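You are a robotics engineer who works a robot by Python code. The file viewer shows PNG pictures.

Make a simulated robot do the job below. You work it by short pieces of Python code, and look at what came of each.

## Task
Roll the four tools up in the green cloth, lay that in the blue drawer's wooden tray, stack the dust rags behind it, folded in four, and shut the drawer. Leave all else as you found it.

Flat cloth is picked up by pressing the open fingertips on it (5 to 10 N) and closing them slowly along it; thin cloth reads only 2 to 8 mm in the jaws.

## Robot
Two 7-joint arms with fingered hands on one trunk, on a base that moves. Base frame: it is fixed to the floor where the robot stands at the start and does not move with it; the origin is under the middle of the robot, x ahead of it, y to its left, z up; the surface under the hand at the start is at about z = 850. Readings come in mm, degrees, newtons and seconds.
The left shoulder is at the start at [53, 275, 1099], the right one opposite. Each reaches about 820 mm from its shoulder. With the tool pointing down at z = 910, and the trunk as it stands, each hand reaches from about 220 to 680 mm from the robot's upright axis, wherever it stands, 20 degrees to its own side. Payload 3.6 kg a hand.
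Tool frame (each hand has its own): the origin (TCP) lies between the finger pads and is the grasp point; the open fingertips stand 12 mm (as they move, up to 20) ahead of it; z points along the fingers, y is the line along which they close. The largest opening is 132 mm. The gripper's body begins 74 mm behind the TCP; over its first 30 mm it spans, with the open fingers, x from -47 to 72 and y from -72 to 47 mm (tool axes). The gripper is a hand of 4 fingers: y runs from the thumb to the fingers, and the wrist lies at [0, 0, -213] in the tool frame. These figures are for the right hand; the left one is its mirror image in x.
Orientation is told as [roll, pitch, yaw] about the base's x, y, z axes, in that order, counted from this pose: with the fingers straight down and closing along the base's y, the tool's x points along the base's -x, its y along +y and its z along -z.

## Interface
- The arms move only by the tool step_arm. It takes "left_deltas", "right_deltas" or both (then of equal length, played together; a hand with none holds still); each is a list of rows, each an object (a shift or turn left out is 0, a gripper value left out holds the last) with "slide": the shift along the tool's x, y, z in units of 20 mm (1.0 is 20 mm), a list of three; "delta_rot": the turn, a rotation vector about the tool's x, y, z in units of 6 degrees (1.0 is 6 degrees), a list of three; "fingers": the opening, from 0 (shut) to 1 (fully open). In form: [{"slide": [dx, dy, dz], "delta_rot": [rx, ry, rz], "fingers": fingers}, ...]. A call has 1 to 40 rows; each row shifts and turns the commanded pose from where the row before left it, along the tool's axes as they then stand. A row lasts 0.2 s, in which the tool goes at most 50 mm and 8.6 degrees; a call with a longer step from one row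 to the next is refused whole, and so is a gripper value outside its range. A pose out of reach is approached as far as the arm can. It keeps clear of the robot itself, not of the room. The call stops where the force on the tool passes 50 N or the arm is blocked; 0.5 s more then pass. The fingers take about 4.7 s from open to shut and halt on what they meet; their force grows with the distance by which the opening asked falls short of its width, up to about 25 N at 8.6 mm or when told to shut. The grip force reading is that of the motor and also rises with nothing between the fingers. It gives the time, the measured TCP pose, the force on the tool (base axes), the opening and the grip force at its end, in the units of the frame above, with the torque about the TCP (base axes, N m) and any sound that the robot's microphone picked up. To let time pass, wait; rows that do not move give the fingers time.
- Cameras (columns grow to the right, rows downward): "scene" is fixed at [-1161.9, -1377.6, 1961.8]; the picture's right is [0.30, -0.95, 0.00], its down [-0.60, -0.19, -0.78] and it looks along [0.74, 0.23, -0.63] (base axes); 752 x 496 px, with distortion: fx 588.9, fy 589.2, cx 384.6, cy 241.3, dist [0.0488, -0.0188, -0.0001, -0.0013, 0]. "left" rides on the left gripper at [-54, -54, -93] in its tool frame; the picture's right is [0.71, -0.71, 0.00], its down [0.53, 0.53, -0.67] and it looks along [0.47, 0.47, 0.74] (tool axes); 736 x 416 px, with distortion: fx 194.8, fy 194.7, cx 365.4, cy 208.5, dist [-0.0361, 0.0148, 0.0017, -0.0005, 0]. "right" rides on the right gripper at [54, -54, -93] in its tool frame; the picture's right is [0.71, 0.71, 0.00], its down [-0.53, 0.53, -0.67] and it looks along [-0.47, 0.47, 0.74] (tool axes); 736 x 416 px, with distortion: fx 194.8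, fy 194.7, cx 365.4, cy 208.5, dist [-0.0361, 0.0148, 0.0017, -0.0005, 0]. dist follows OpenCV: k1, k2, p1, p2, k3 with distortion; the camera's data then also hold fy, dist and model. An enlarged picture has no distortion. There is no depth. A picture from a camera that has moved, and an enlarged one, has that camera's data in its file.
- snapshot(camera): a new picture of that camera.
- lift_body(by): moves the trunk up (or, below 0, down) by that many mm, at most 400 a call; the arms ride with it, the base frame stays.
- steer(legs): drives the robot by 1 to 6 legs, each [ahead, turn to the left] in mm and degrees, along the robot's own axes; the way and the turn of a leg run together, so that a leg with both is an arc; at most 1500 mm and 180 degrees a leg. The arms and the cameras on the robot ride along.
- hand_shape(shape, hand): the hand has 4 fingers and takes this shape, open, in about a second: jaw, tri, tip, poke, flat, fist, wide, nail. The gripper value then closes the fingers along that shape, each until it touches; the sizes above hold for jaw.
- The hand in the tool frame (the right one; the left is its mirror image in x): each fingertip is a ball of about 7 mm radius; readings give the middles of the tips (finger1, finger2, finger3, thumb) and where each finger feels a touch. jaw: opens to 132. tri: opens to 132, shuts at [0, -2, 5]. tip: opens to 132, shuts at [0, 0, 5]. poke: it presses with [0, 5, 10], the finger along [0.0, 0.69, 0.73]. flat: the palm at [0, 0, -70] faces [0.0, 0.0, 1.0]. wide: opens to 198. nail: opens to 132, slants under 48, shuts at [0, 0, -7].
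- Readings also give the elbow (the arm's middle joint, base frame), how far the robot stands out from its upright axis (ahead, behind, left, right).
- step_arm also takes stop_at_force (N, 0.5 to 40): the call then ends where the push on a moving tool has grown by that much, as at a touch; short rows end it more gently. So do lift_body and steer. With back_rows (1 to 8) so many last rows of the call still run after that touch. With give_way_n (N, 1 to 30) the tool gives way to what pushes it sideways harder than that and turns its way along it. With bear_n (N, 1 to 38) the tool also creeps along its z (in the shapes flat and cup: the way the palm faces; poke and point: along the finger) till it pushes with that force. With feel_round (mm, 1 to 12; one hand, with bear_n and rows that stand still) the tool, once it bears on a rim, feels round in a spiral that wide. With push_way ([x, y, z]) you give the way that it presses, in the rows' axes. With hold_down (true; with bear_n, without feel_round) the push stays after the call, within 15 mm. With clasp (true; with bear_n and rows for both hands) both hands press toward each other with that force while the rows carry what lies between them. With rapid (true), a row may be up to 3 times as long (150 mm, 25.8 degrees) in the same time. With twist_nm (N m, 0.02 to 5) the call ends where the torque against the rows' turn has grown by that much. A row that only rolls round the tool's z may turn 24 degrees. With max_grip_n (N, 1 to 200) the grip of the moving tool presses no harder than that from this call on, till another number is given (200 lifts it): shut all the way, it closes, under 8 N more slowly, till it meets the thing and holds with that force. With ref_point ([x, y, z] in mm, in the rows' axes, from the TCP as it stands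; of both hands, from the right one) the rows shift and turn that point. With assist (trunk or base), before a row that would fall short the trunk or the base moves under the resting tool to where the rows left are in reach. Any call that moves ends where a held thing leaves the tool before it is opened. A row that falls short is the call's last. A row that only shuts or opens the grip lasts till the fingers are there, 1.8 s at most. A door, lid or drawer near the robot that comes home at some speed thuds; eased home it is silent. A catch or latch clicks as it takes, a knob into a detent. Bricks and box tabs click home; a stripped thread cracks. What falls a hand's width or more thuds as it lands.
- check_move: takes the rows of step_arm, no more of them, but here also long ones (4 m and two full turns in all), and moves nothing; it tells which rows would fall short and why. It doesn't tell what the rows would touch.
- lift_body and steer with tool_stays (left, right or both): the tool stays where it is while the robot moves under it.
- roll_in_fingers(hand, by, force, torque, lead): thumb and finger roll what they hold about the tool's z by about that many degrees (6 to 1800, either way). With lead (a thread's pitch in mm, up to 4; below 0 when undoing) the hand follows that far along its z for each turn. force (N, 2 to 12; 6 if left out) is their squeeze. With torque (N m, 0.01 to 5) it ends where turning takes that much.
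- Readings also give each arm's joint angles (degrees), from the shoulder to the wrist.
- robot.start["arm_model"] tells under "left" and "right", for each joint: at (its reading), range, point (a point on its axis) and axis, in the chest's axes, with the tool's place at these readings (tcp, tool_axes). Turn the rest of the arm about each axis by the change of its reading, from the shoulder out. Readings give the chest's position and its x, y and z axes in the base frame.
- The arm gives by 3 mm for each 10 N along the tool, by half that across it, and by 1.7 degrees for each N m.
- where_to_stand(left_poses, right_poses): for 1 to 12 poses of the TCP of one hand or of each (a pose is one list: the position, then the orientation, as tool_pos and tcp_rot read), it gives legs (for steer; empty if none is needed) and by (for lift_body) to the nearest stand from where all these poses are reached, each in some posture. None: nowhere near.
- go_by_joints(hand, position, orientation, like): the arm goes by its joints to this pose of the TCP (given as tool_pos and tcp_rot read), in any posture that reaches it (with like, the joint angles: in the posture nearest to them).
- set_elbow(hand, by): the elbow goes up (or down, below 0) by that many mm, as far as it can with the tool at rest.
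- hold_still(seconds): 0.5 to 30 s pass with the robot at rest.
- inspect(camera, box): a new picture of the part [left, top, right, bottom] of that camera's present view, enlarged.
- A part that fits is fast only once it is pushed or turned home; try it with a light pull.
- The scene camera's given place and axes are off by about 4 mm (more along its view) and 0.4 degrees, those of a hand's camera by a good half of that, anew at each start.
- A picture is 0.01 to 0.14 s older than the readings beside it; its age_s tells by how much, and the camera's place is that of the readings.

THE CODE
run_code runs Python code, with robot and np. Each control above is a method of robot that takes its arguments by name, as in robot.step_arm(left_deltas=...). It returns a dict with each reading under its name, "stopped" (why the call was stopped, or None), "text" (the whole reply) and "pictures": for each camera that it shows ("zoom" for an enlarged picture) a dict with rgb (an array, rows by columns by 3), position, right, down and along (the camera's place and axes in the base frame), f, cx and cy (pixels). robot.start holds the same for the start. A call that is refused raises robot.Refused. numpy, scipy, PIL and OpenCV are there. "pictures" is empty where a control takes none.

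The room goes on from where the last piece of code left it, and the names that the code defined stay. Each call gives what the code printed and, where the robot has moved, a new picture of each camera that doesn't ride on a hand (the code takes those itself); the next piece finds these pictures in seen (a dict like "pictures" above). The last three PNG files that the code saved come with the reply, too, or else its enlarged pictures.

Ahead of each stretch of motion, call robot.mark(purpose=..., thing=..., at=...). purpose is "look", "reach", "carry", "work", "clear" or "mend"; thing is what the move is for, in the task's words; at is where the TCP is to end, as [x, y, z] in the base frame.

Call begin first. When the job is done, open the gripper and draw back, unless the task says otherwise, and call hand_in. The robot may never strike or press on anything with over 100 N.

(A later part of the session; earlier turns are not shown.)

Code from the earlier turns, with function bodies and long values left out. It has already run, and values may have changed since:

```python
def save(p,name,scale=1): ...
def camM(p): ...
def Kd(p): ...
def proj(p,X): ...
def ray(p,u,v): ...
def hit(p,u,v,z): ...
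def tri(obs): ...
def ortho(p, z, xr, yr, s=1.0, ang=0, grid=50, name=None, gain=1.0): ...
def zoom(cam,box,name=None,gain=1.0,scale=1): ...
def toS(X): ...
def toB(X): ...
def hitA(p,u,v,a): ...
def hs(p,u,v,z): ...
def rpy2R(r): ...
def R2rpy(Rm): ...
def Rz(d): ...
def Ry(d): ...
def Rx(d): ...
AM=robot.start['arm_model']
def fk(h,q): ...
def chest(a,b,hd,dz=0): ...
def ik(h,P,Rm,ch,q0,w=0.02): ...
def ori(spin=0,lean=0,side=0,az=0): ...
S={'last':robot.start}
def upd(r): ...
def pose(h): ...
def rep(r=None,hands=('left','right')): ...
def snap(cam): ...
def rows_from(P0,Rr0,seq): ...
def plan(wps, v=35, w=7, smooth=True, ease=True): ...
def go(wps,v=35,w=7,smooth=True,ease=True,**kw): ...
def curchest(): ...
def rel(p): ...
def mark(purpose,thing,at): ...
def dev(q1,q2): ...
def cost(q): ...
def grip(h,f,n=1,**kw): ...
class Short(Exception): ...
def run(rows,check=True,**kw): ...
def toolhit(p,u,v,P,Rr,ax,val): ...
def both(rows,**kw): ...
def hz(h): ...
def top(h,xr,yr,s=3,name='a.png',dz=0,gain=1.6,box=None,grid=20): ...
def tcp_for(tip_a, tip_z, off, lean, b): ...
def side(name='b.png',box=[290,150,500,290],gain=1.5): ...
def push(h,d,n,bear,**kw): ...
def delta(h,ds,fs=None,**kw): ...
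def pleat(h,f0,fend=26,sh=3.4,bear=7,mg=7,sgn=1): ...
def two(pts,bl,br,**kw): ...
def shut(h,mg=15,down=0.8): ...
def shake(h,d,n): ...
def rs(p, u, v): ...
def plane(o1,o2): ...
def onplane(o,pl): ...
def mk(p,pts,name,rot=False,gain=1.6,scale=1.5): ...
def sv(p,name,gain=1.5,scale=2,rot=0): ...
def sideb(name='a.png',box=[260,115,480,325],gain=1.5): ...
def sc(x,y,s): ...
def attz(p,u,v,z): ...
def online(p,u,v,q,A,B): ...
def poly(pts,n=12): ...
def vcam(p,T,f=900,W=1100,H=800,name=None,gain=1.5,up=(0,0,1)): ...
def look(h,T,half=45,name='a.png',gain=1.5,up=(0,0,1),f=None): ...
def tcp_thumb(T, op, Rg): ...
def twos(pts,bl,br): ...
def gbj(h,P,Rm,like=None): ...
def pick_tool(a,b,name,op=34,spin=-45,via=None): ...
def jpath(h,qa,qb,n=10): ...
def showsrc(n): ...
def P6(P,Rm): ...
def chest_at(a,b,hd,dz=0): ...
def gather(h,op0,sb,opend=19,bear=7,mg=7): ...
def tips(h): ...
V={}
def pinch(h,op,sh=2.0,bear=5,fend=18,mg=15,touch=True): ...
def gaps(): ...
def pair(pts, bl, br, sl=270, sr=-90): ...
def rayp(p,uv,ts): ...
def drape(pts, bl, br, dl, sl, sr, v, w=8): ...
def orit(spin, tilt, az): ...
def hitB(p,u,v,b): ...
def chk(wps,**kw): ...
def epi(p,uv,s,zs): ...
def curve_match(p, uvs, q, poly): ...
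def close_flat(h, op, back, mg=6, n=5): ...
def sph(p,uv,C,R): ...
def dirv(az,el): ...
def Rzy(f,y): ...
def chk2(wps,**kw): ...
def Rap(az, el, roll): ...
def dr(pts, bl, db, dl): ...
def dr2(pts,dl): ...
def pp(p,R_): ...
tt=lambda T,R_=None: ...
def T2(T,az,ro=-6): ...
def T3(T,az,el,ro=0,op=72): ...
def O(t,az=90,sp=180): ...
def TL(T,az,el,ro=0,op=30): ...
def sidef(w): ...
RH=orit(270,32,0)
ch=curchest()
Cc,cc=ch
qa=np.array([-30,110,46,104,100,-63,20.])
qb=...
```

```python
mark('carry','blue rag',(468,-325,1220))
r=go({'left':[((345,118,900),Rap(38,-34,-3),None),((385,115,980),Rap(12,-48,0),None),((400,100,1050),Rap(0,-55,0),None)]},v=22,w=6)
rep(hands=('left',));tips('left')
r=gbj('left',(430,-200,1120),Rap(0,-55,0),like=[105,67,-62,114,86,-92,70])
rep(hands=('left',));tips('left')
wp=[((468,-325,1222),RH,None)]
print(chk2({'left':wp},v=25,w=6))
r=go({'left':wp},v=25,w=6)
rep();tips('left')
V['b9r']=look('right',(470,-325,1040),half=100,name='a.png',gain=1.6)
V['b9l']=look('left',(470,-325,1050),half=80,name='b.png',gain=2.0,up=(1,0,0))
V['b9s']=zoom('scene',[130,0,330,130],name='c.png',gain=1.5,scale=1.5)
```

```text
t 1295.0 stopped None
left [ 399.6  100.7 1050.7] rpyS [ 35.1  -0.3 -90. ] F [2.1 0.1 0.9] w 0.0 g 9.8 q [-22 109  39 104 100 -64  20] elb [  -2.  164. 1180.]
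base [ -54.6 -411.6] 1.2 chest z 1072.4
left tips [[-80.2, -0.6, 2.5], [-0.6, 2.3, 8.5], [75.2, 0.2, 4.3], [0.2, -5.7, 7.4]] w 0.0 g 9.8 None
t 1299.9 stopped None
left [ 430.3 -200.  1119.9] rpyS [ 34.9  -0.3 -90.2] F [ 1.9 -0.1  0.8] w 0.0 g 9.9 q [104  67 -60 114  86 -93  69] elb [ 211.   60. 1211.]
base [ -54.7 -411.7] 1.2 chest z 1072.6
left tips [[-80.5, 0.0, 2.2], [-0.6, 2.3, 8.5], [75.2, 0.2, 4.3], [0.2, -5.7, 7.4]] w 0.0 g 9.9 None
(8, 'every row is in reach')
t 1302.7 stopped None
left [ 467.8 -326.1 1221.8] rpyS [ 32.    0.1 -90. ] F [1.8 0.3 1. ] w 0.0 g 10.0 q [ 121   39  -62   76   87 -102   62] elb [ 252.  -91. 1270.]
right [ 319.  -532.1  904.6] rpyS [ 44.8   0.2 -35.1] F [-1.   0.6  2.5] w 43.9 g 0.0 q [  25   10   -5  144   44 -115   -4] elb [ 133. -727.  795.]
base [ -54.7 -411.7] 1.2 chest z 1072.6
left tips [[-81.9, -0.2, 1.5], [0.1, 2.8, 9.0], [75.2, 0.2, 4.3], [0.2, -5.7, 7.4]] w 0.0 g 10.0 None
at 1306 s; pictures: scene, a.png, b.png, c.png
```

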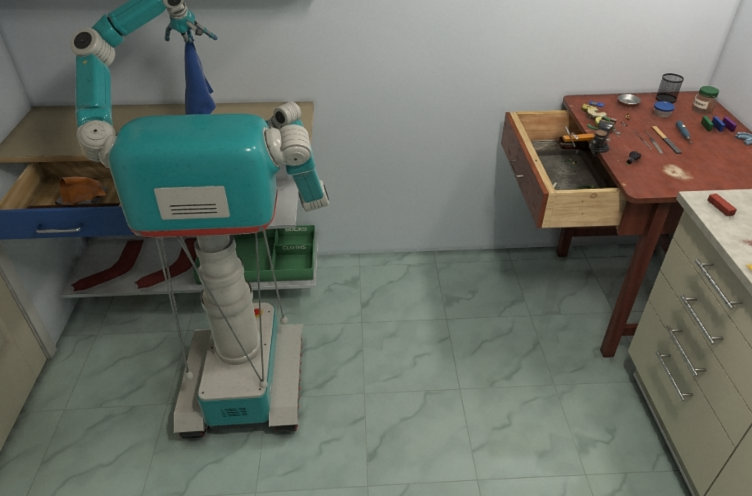

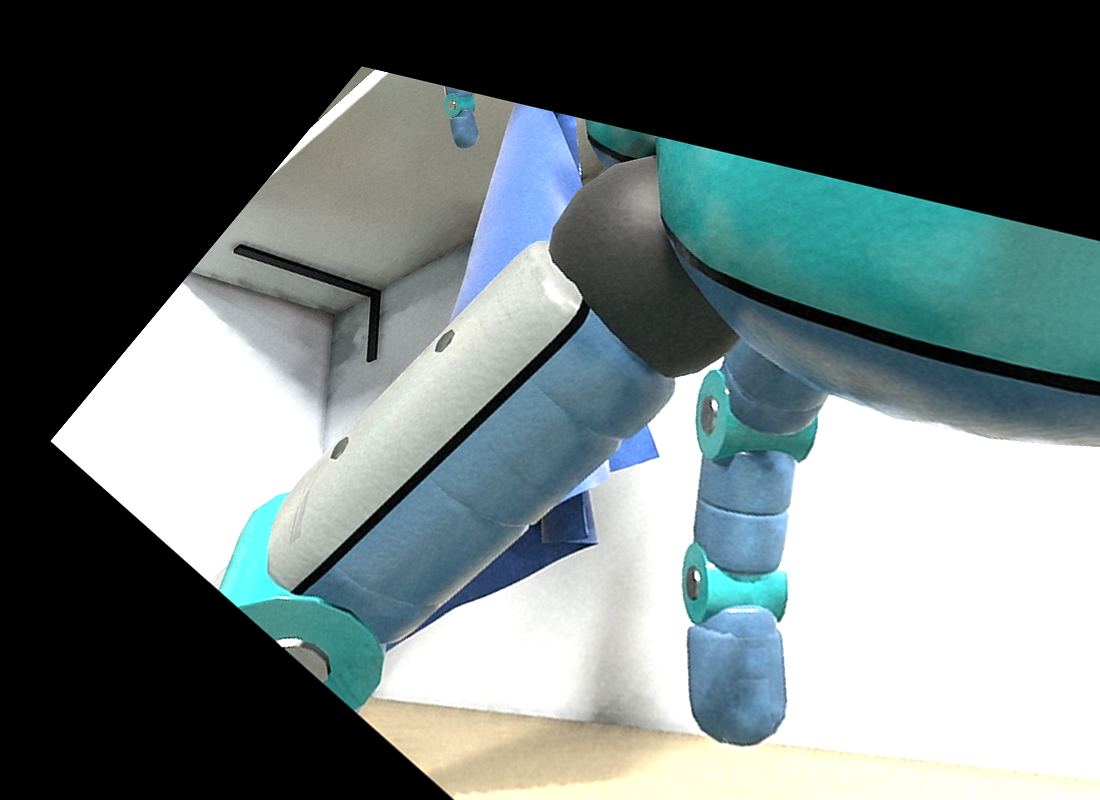

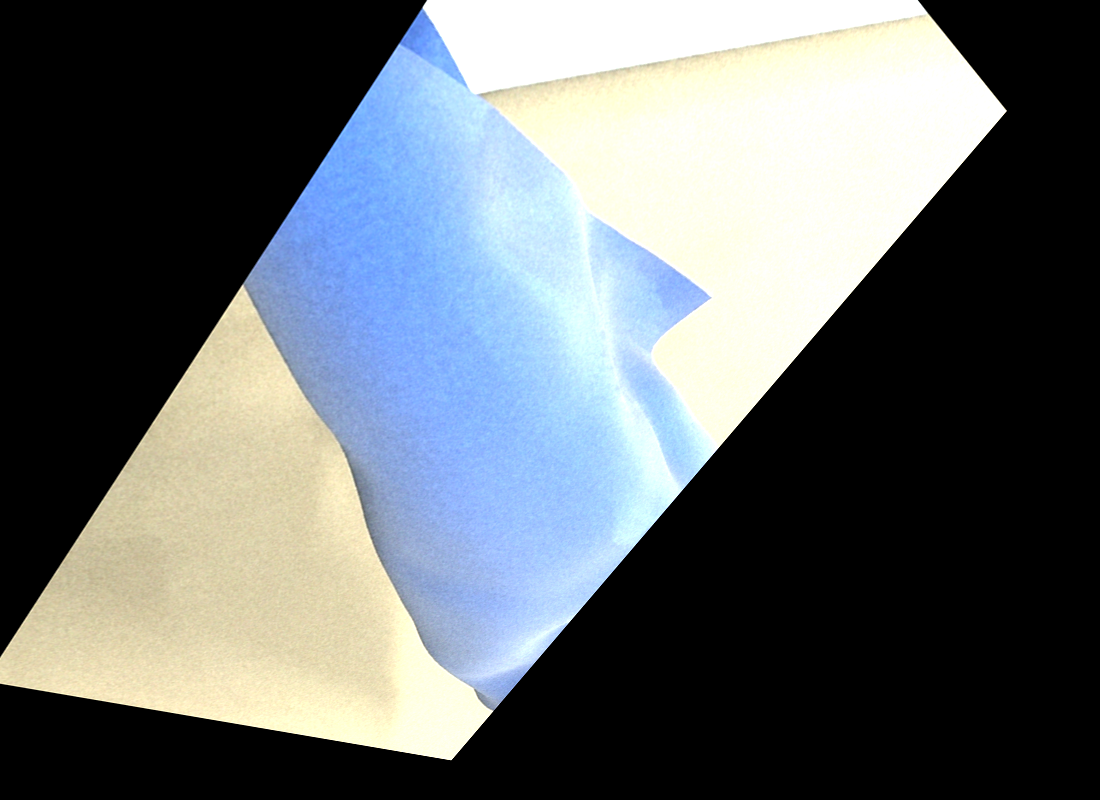

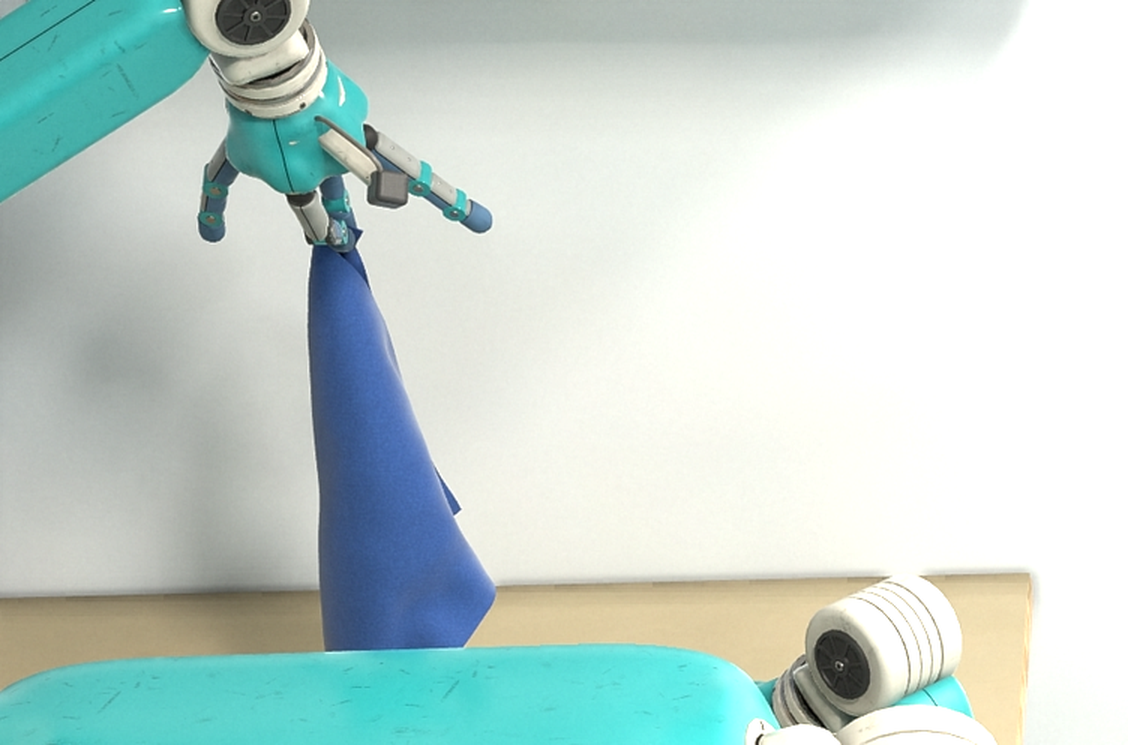

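```python
for P_,R_ in [((450,-530,985),Rap(75,0,0)),((460,-530,985),Rap(80,0,30)),((460,-530,985),Rap(80,-5,60))]:
    print(chk2({'right':[((380,-545,960),Rap(65,-25,0),36),(P_,R_,36)]},v=28,w=6))
mark('reach','blue rag',(480,-400,980))
r=go({'right':[((380,-545,960),Rap(65,-25,0),36),((450,-530,985),Rap(75,0,0),36)]},v=28,w=6)
rep(hands=('right',))
V['b10r']=look('right',(480,-340,1030),half=110,name='a.png',gain=1.5)
V['b10z']=look('right',(485,-350,975),half=55,name='b.png',gain=1.6)
V['b10l']=look('left',(480,-360,990),half=60,name='c.png',gain=1.5,up=(1,0,0))
```

```text
(10, 'every row is in reach')
(12, 'every row is in reach')
(15, 'every row is in reach')
t 1311.9 stopped None
right [ 448.4 -530.4  985.9] rpyS [ 90.1  -0.3 -14.9] F [-1.8  1.2  2.5] w 36.4 g 0.1 q [ 31  10  12 106  87 -79 -46] elb [ 162. -731.  813.]
base [ -54.7 -411.7] 1.2 chest z 1072.8
at 1312 s; pictures: scene, a.png, b.png, c.png
```

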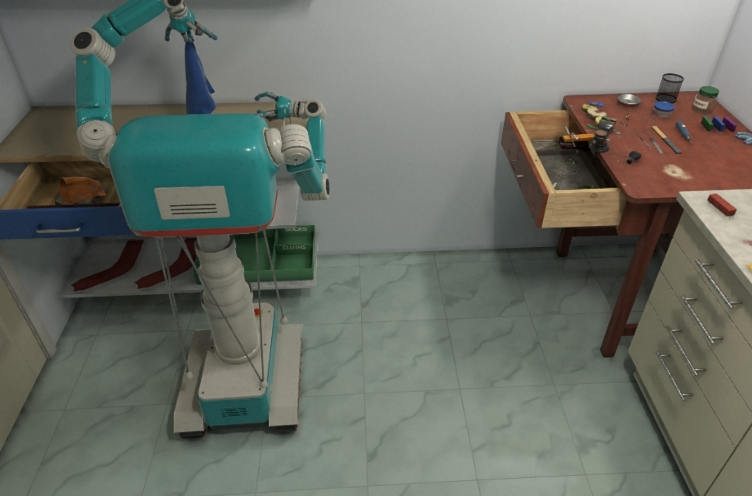

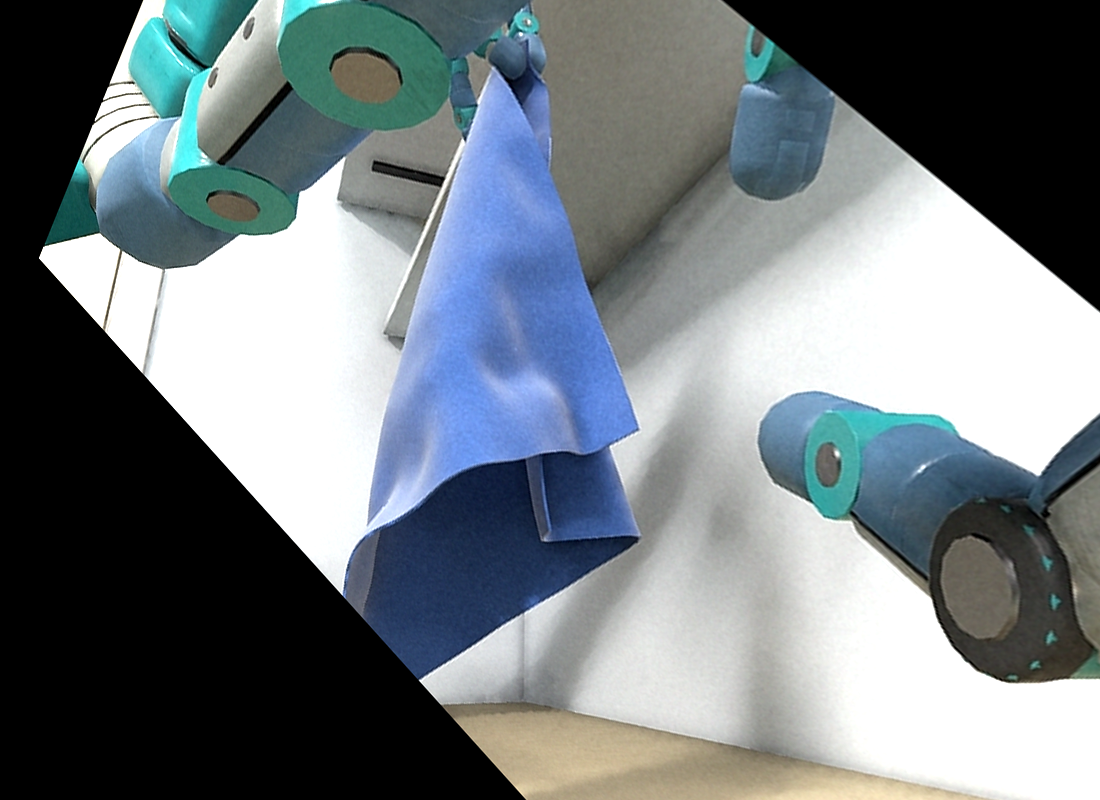

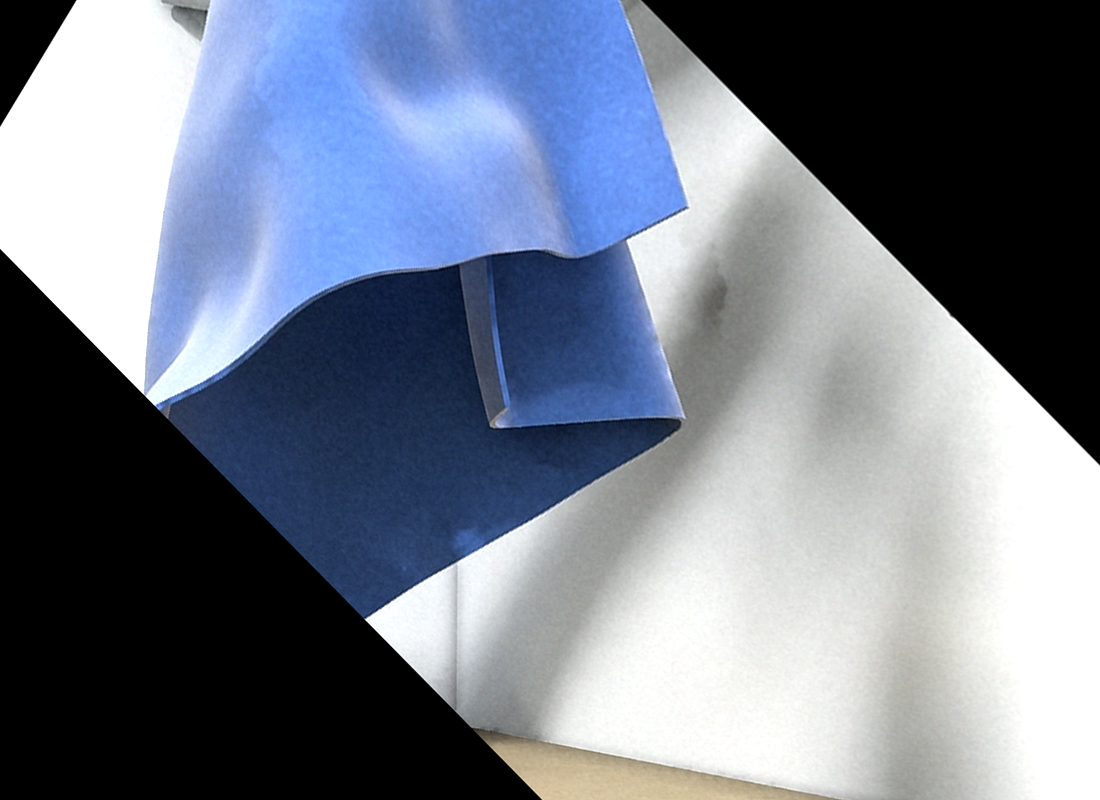

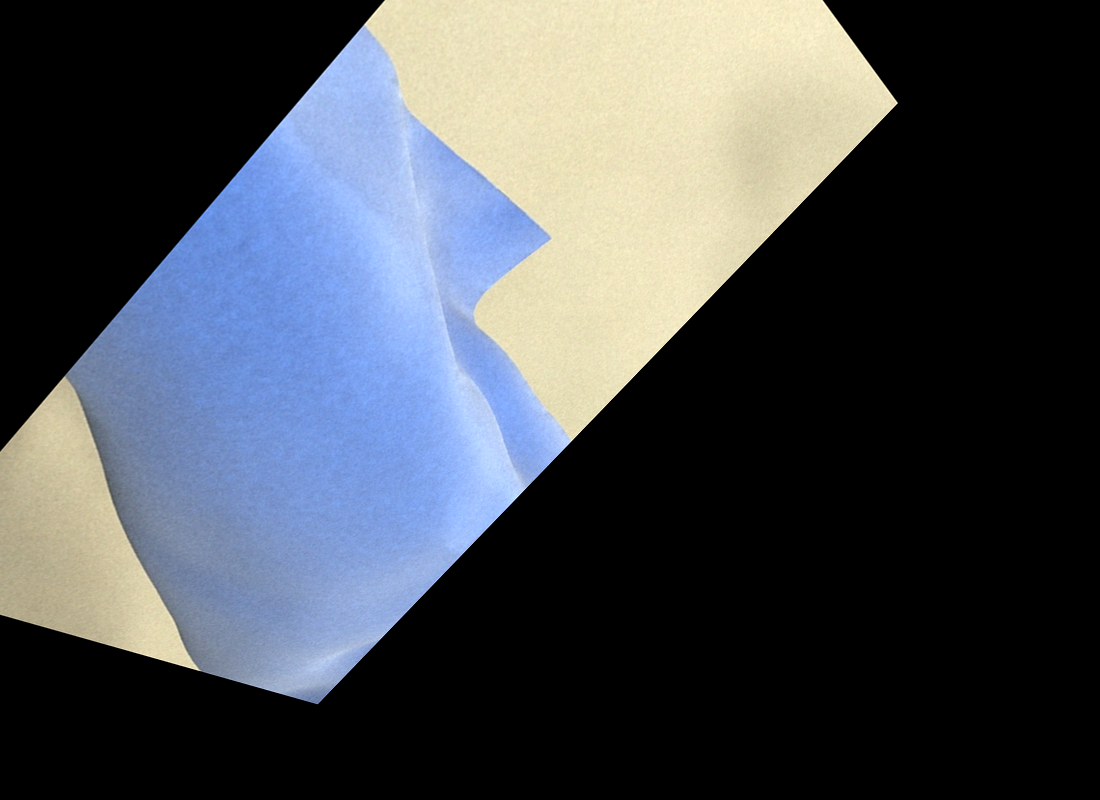

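```python
pz=V['b10z'];pl=V['b10l']
for n,(a,b) in {'E':((688,208),(550,238)),'dip':((578,257),(474,312))}.items():
    X,e=tri([(pz,*a),(pl,*b)]);print(n,toS(X).round(1),np.round(e,1))
X,e=tri([(pz,688,208),(V['b9s'],460/1.5,513/1.5)]);print('E scene',toS(X).round(),e)
print(AM['right']['range'])
ch=curchest();q0=np.array(S['last']['right_joint angles'])
def seq(h,q0,L):
    q=np.array(q0,float)
    for P_,R_,n in L:
        q,e,el=ik(h,toB(np.array(P_,float)),R_,ch,q);print(n,P_,q.round(),round(e,1),el.round())
print('thumb hook')
seq('right',q0,[((500,-390,1000),Rap(80,20,0),'hook'),((450,-500,1100),Rap(85,0,-45),''),((405,-540,1160),Rap(86,-10,-90),'spread'),((470,-540,1000),Rap(86,-25,-110),''),((400,-540,920),Rap(84,-32,-150),''),((360,-550,875),Rap(80,-36,-180),'end')])
print('finger hook')
seq('right',q0,[((470,-480,1000),Rap(80,10,90),''),((500,-390,1000),Rap(80,20,180),'hook'),((405,-540,1160),Rap(86,-10,90),'spread'),((360,-550,875),Rap(80,-36,0),'end')])
print('left')
seq('left',S['last']['left_joint angles'],[((440,-320,1190),orit(320,20,0),''),((405,-320,1160),orit(370,15,0),''),((405,-320,1160),orit(400,15,0),''),((470,-325,1000),orit(400,15,0),''),((470,-325,1000),orit(420,15,0),''),((350,-338,880),orit(400,15,0),''),((350,-338,880),orit(420,20,0),''),((350,-338,880),orit(440,20,0),'')])
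```

```text
E [ 510.  -361.9 1014.1] [0.4 0.4]
dip [ 494.7 -343.8 1007. ] [0.6 0.6]
E scene [ 513. -354. 1014.] [2.7799851062464365, 2.7799851062464915]
[[-66.0, 170.0], [-23.0, 147.0], [-147.0, 147.0], [2.0, 144.0], [-164.0, 164.0], [-115.0, 115.0], [-172.0, 172.0]]
thumb hook
hook (500, -390, 1000) [ 41.  -9.  11.  79.  92. -69. -72.] 0.0 [ 190. -616.  841.]
 (450, -500, 1100) [ 49.  12.  12. 100.  91. -85. -80.] 0.0 [ 242. -720.  881.]
spread (405, -540, 1160) [  57.   22.   16.  106.   95.  -95. -109.] 0.0 [ 270. -759.  934.]
 (470, -540, 1000) [  49.   23.    5.   92.   86.  -96. -151.] 0.0 [ 243. -773.  899.]
 (400, -540, 920) [  41.   54.  -27.  119.   90.  -61. -169.] 34.8 [ 183. -910.  949.]
end (360, -550, 875) [ 111.   69. -134.  122.   39.   16. -137.] 0.1 [ 218. -887. 1208.]
finger hook
 (470, -480, 1000) [ 35.   3.  10.  94.  92. -76.  34.] 0.0 [ 181. -689.  822.]
hook (500, -390, 1000) [ 41.  -7.   7.  79.  96. -66. 108.] 0.0 [ 193. -629.  839.]
spread (405, -540, 1160) [ 56.  24.  13. 106.  97. -92.  71.] 0.0 [ 267. -772.  936.]
end (360, -550, 875) [ 23.  34.  -7. 121.  80. -84. -32.] 0.0 [ 128. -848.  838.]
left
 (440, -320, 1190) [ 119.   40.  -62.   76.   96. -106.  114.] 0.0 [ 257.  -86. 1260.]
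 (405, -320, 1160) [ 122.   45.  -72.   85.  108. -100.  169.] 0.0 [ 242.  -66. 1277.]
 (405, -320, 1160) [ 162.   33. -138.   85.  158.  -67.  169.] 0.0 [ 114. -155. 1394.]
 (470, -325, 1000) [ 147.   23. -143.   87.  157.  -45.  169.] 0.0 [ 193. -194. 1337.]
 (470, -325, 1000) [ 143.   28. -143.   84.  161.  -47.  169.] 50.9 [ 206. -166. 1330.]
 (350, -338, 880) [ 148.   17. -144.  113.  161.  -18.  169.] 32.3 [ 188. -224. 1332.]
 (350, -338, 880) [ 142.   29. -144.  117.  161.  -10.  169.] 83.3 [ 213. -156. 1324.]
 (350, -338, 880) [ 133.   42. -144.  124.  161.    5.  169.] 122.4 [ 230.  -79. 1297.]
at 1312 s; pictures: none, as the robot has not moved
```

```python
for PL_ in [(410,-325,1250),(400,-325,1245)]:
    print(PL_,chk2({'left':[(PL_,RH,None)]},v=20))
for az,el in [(100,20),(108,20),(115,20),(108,30)]:
    R_=Rap(az,el,90);pin=np.array([438,-352,1045.])
    W={'left':[((435,-325,1235),RH,None),((400,-325,1245),RH,None)],'right':[((460,-480,1010),Rap((75+az)/2,el/2,45),36),(pp(pin+[28,-36,-10],R_),R_,36)]}
    print(az,el,chk2(W,v=22,w=7));seq('right',q0,[(pp(pin,R_).round(),R_,'pinch')])
```

```text
(410, -325, 1250) (5, 'every row is in reach')
(400, -325, 1245) (5, 'every row is in reach')
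100 20 (16, 'every row is in reach')
pinch [ 439. -359. 1042.] [ 47.  -6.   3.  77. 103. -77.  25.] 0.0 [ 214. -622.  860.]
108 20 (16, 'every row is in reach')
pinch [ 440. -359. 1042.] [ 52.  -5.   5.  67. 108. -85.  23.] 0.0 [ 235. -621.  883.]
115 20 (17, 'every row is in reach')
pinch [ 441. -359. 1042.] [ 58.  -5.   6.  57. 111. -93.  20.] 0.0 [ 253. -616.  908.]
108 30 (17, 'every row is in reach')
pinch [ 440. -359. 1041.] [ 50.  -9.   7.  64. 114. -85.  17.] 0.0 [ 223. -605.  875.]
at 1312 s; pictures: scene
```

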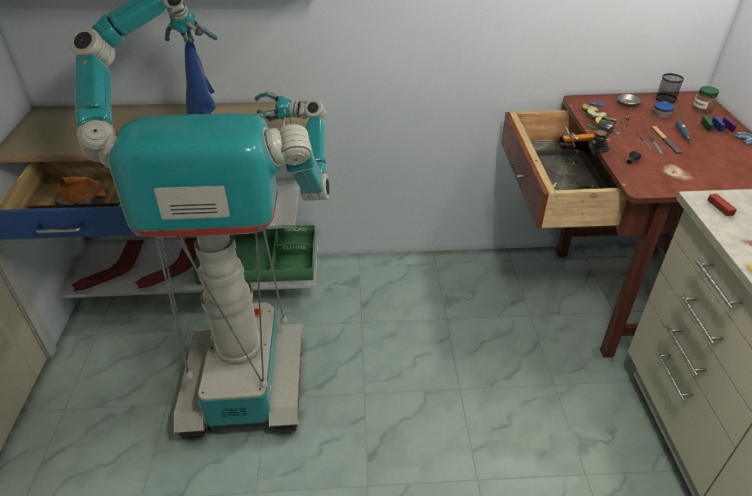

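```python
RP=Rap(112,20,90)
W={'left':[((430,-325,1236),RH,None),((400,-325,1245),RH,None)],'right':[((455,-485,1012),Rap(92,10,45),36),(pp(pin+[30,-42,-8],RP),RP,36)]}
mark('reach','blue rag',pp(pin,RP))
r=go(W,v=20,w=6.5,stop_at_force=8)
rep()
time_=robot.hold_still(seconds=0.8)
V['b11z']=look('right',(440,-355,1040),half=70,name='a.png',gain=1.5)
V['b11l']=look('left',(440,-370,1030),half=60,name='b.png',gain=1.5,up=(1,0,0))
V['b11s']=zoom('scene',[150,10,310,120],name='c.png',gain=1.5,scale=1.5)
```

```text
t 1318.0 stopped None
left [ 400.9 -324.7 1244.7] rpyS [ 32.   0. -90.] F [ 2.1 -0.3  0.4] w 0.0 g 10.2 q [ 129   46  -66   87   98 -102   70] elb [ 219.  -70. 1308.]
right [ 470.5 -399.9 1034.3] rpyS [179.4  69.8 111.4] F [-1.6  1.2  0.7] w 36.4 g 0.1 q [ 59   1   7  52 114 -94  17] elb [ 265. -642.  916.]
base [ -54.7 -411.7] 1.2 chest z 1072.5
at 1319 s; pictures: scene, a.png, b.png, c.png
```

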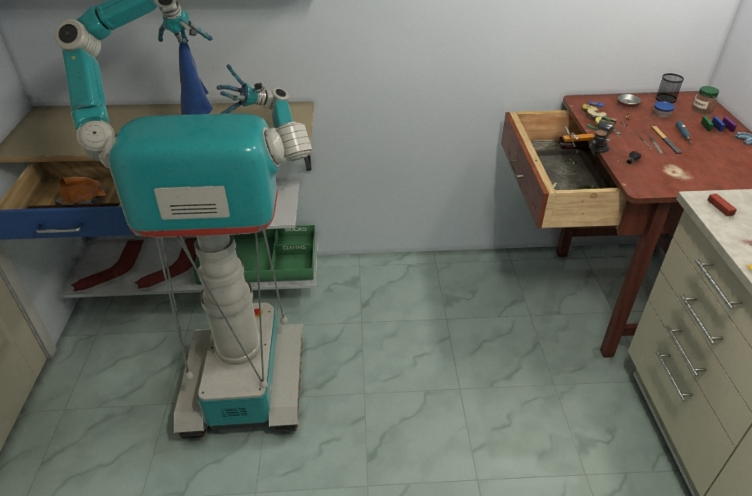

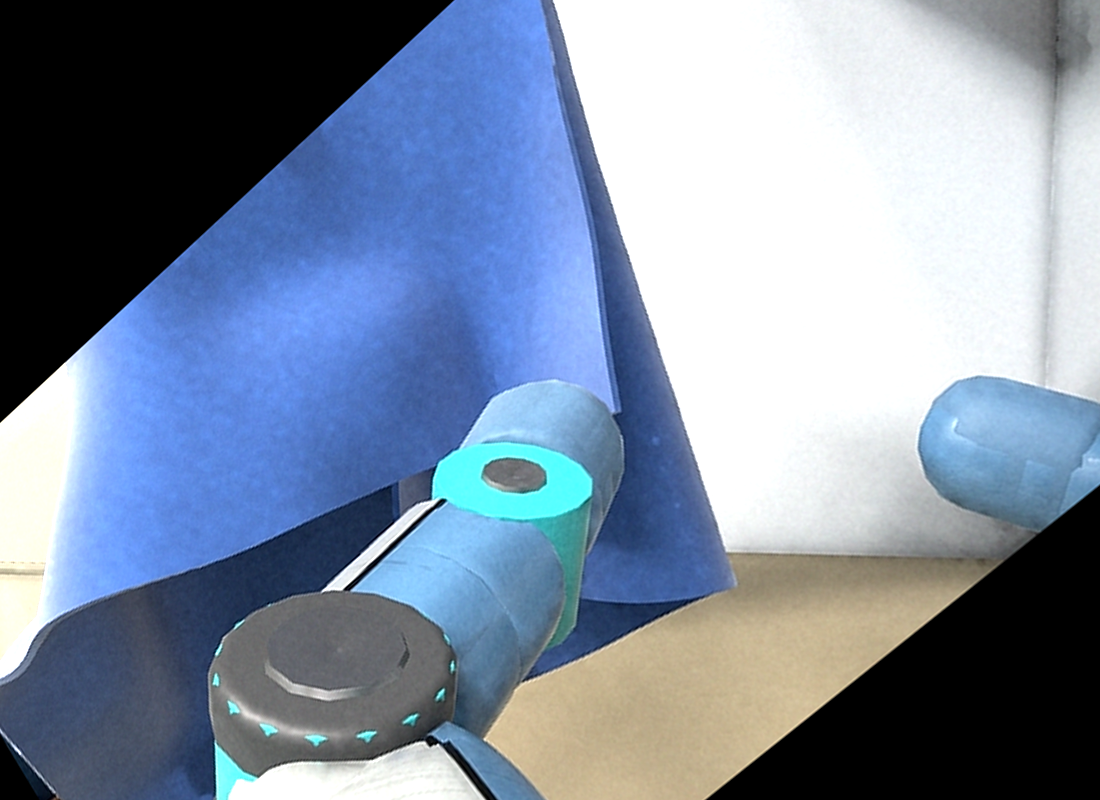

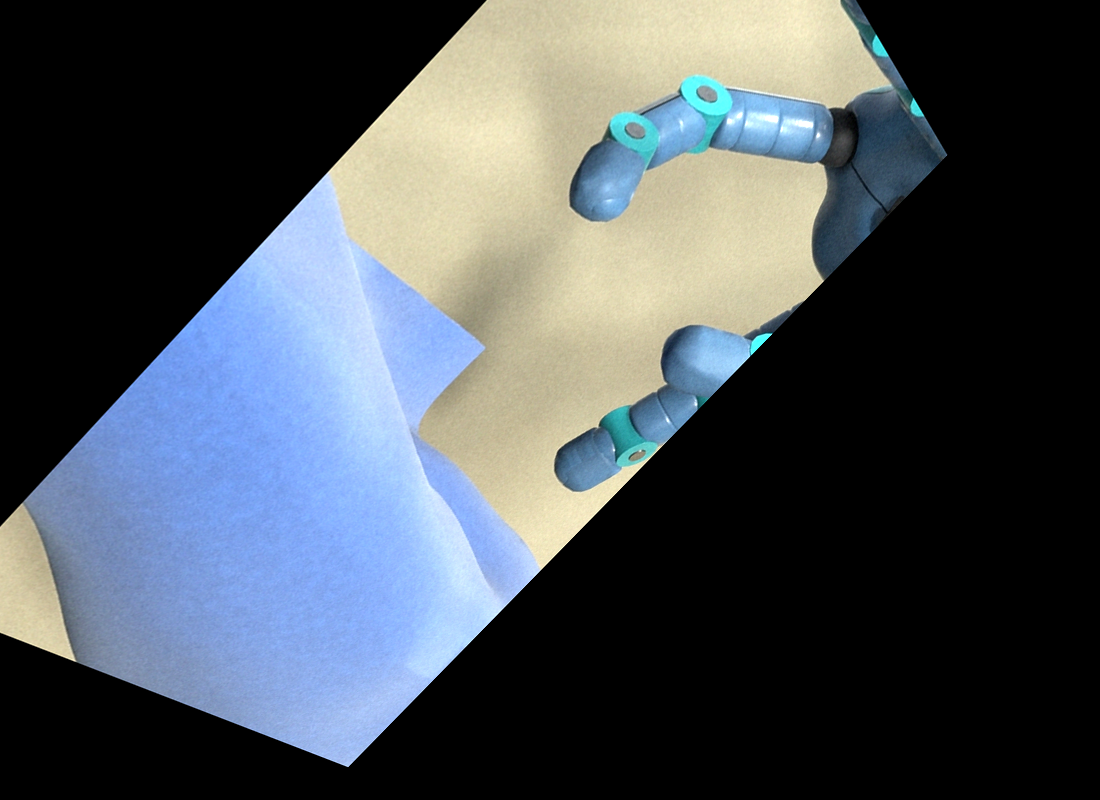

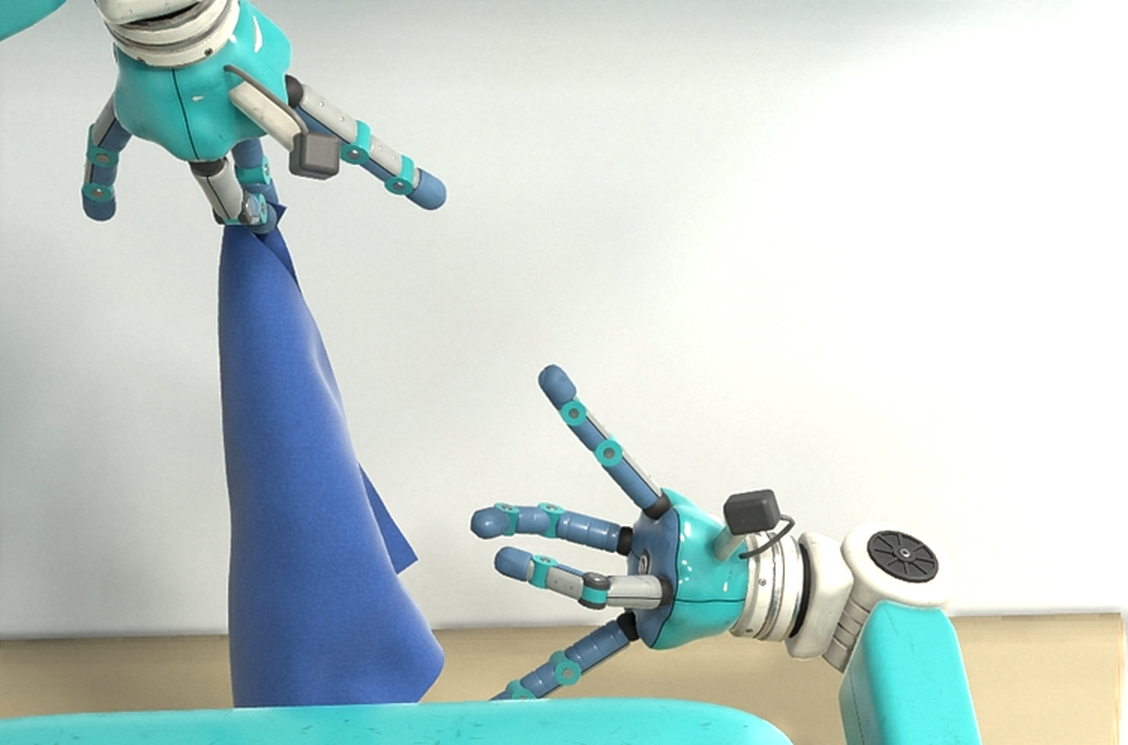

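```python
pz=V['b11z'];pl=V['b11l']
X,e=tri([(pz,621,413),(pl,485,348)]);E=toS(X);print('E',E.round(1),e)
X,e=tri([(pz,598,250),(pl,350,237)]);print('edge',toS(X).round(1),e)
P,Rr=pose('right');T=np.array(S['last']['right_fingertips'])
for i in range(4): print(i,toS(P+Rr@T[i]).round(),proj(pl,P+Rr@T[i]).round())
print('dip',hs(pl,420,425,1030),'wall',hs(pl,470,500,1025),hs(pl,540,570,1005))
```

```text
E [ 450.1 -355.4 1037.9] [0.5478665777368363, 0.5478665777371248]
edge [ 451.2 -330.3 1067.8] [7.542872679821378, 7.542872679821543]
0 [ 485. -434. 1118.] [[883. -40.]]
1 [ 493. -386. 1037.] [[614. 193.]]
2 [ 461. -377.  940.] [[585. 473.]]
3 [ 445. -405. 1036.] [[702. 365.]]
dip [ 434.2 -340.3 1030. ] wall [ 417.6 -351.8 1025. ] [ 407.8 -366.7 1005. ]
at 1319 s; pictures: none, as the robot has not moved
```

```python
pin=np.array([443.5,-347,1046.])
r=go({'right':[(pp(pin+[12,-18,-3],RP),RP,26),(pp(pin,RP),RP,26)]},v=[10,6],stop_at_force=4)
rep(hands=('right',));tips('right')
V['b12z']=look('right',(443,-350,1042),half=50,name='a.png',gain=1.5)
V['b12l']=look('left',(443,-355,1040),half=35,name='b.png',gain=1.5,up=(1,0,0))
V['b12s']=zoom('scene',[170,50,270,115],name='c.png',gain=1.5,scale=1.5)
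```

```text
t 1321.7 stopped None
right [ 447.  -354.3 1043.1] rpyS [-178.4   70.1  113.5] F [-1.3  1.3  1.1] w 26.6 g 0.1 q [ 57  -4   5  59 111 -88  21] elb [ 250. -619.  903.]
base [ -54.7 -411.7] 1.2 chest z 1072.5
right tips [[96.0, 0.0, -8.7], [-0.4, 19.1, 5.6], [-93.6, -0.4, -6.9], [0.2, -20.1, 4.6]] w 26.6 g 0.1 None
at 1322 s; pictures: scene, a.png, b.png, c.png
```

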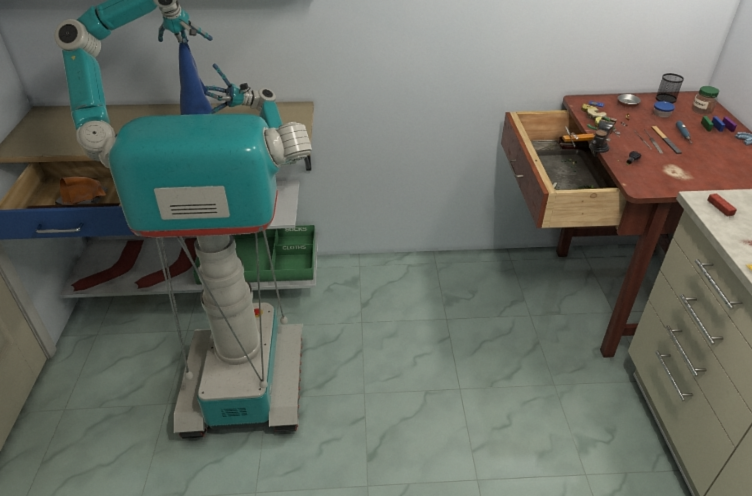

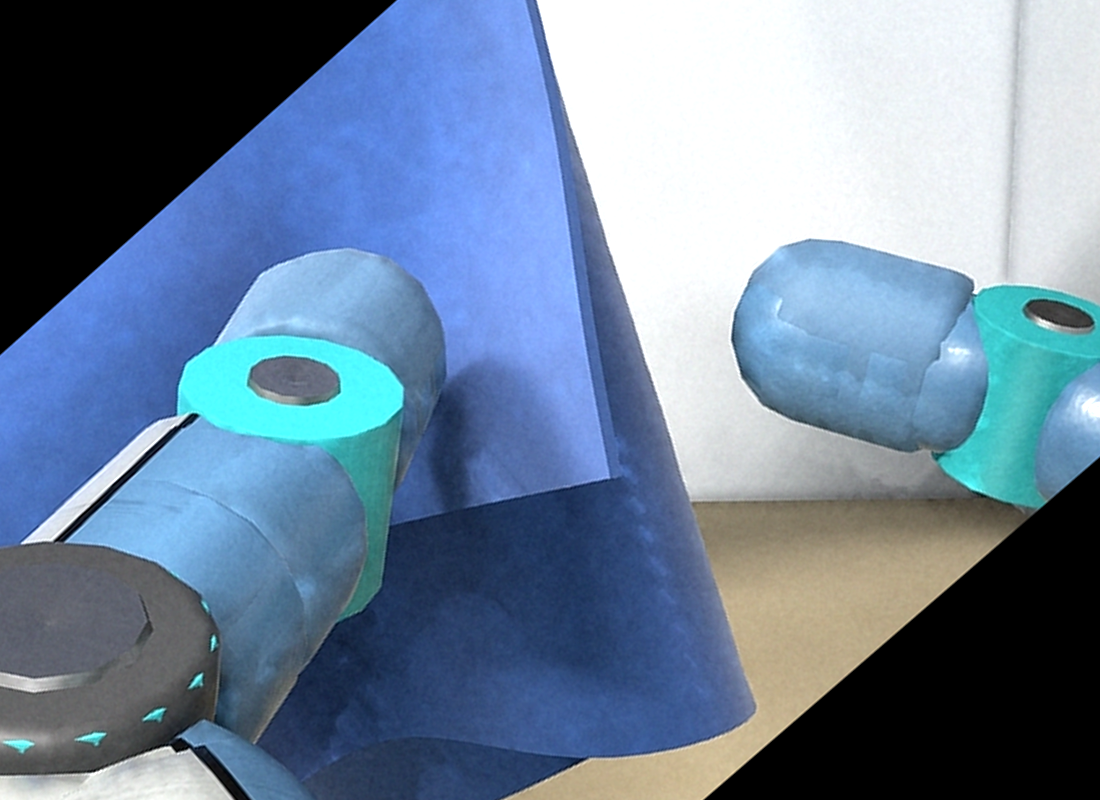

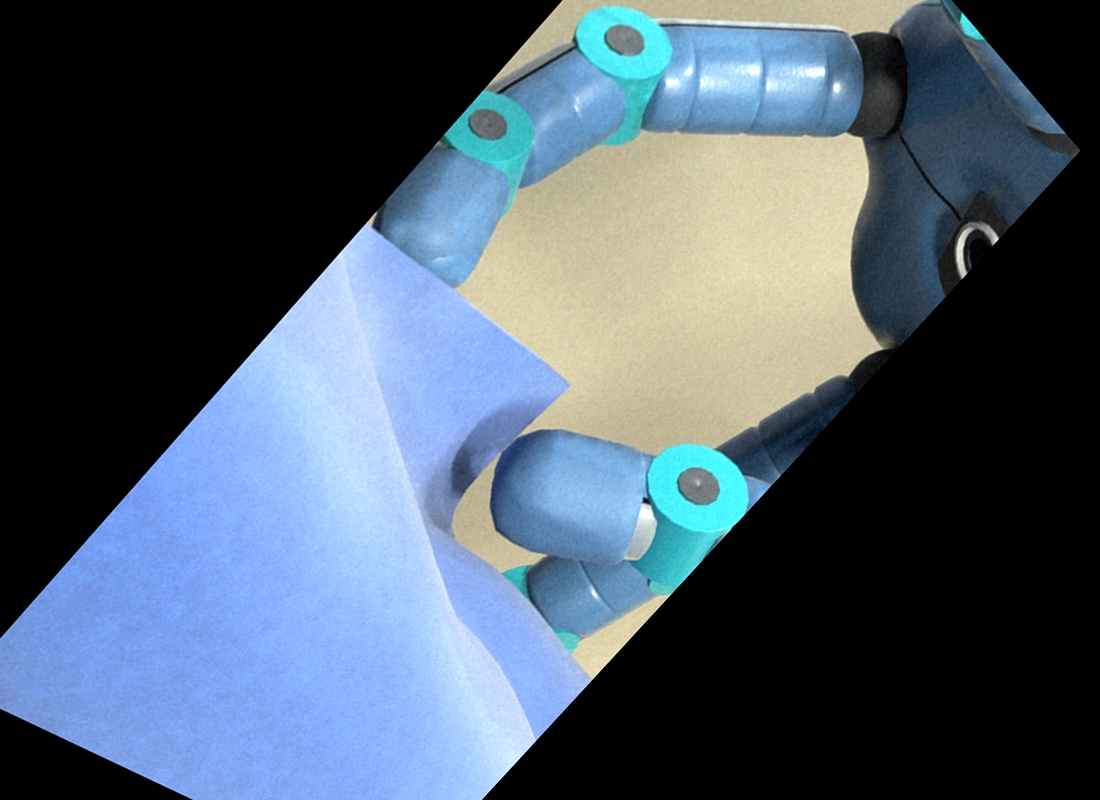

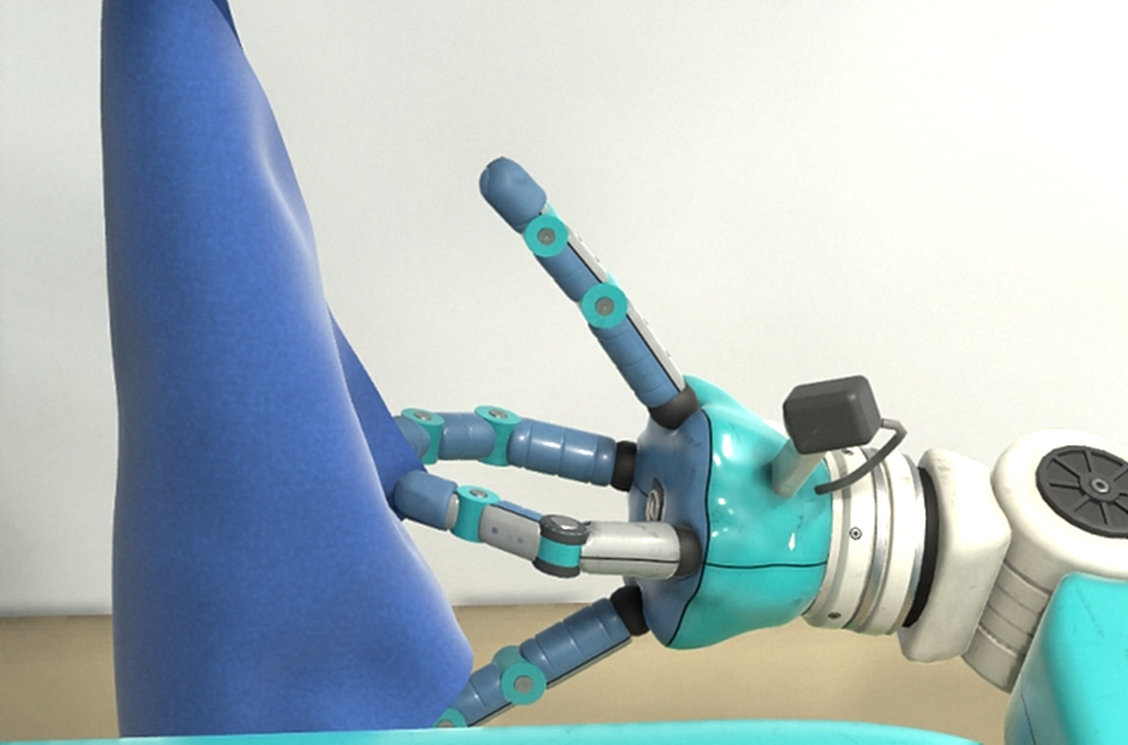

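```python
X,e=tri([(V['b12z'],618,478),(V['b12l'],570,385)]);P,Rr=pose('right');print(toS(X).round(1),e,(Rr.T@(X-P)).round(1))
T=np.array(S['last']['right_fingertips'])
for i in (1,3): print(i,proj(V['b12l'],P+Rr@T[i]).round(),proj(V['b12z'],P+Rr@T[i]).round())
print(proj(V['b12z'],P+Rr@np.array([0,0,8])))
```

```text
[ 447.4 -357.3 1036.9] [0.5374829819739642, 0.5374829819736445] [-4.8 -0.8 -4.9]
1 [[451. 259.]] [[778. 355.]]
3 [[569. 494.]] [[336. 378.]]
[[563.9 347.9]]
at 1322 s; pictures: none, as the robot has not moved
```

```python
f=toS(pose('right')[1][:,2])
r=close_flat('right',26,3*f+np.array([0,0,0.5]),mg=8,n=5)
r=upd(robot.step_arm(right_deltas=[{'fingers':0},{}],max_grip_n=10));tips('right')
rep()
V['b13z']=look('right',(443,-350,1045),half=50,name='a.png',gain=1.5)
V['b13l']=look('left',(443,-355,1040),half=35,name='b.png',gain=1.5,up=(1,0,0))
look('left',(405,-322,1225),half=60,name='c.png',gain=1.8)
```

```text
right tips [[80.6, -0.1, 1.3], [-0.5, 3.7, 3.6], [-82.2, 0.2, 1.2], [0.2, -7.0, 3.8]] w 2.2 g 8.2 None
right tips [[76.8, 0.1, 3.7], [-0.3, 3.5, 3.0], [-75.3, 0.6, 4.1], [0.2, -7.0, 3.8]] w 2.2 g 9.9 None
t 1326.0 stopped None
left [ 401.1 -324.6 1244.7] rpyS [ 32.   0. -90.] F [ 2.3 -0.2  0.5] w 0.0 g 10.3 q [ 129   46  -66   86   98 -102   70] elb [ 219.  -70. 1307.]
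right [ 446.4 -352.1 1044.7] rpyS [-178.4   70.1  113.5] F [-1.6  1.1  1.1] w 2.2 g 9.9 q [ 57  -4   5  60 111 -88  21] elb [ 251. -618.  904.]
base [ -54.7 -411.7] 1.2 chest z 1072.5
at 1326 s; pictures: scene, a.png, b.png, c.png
```

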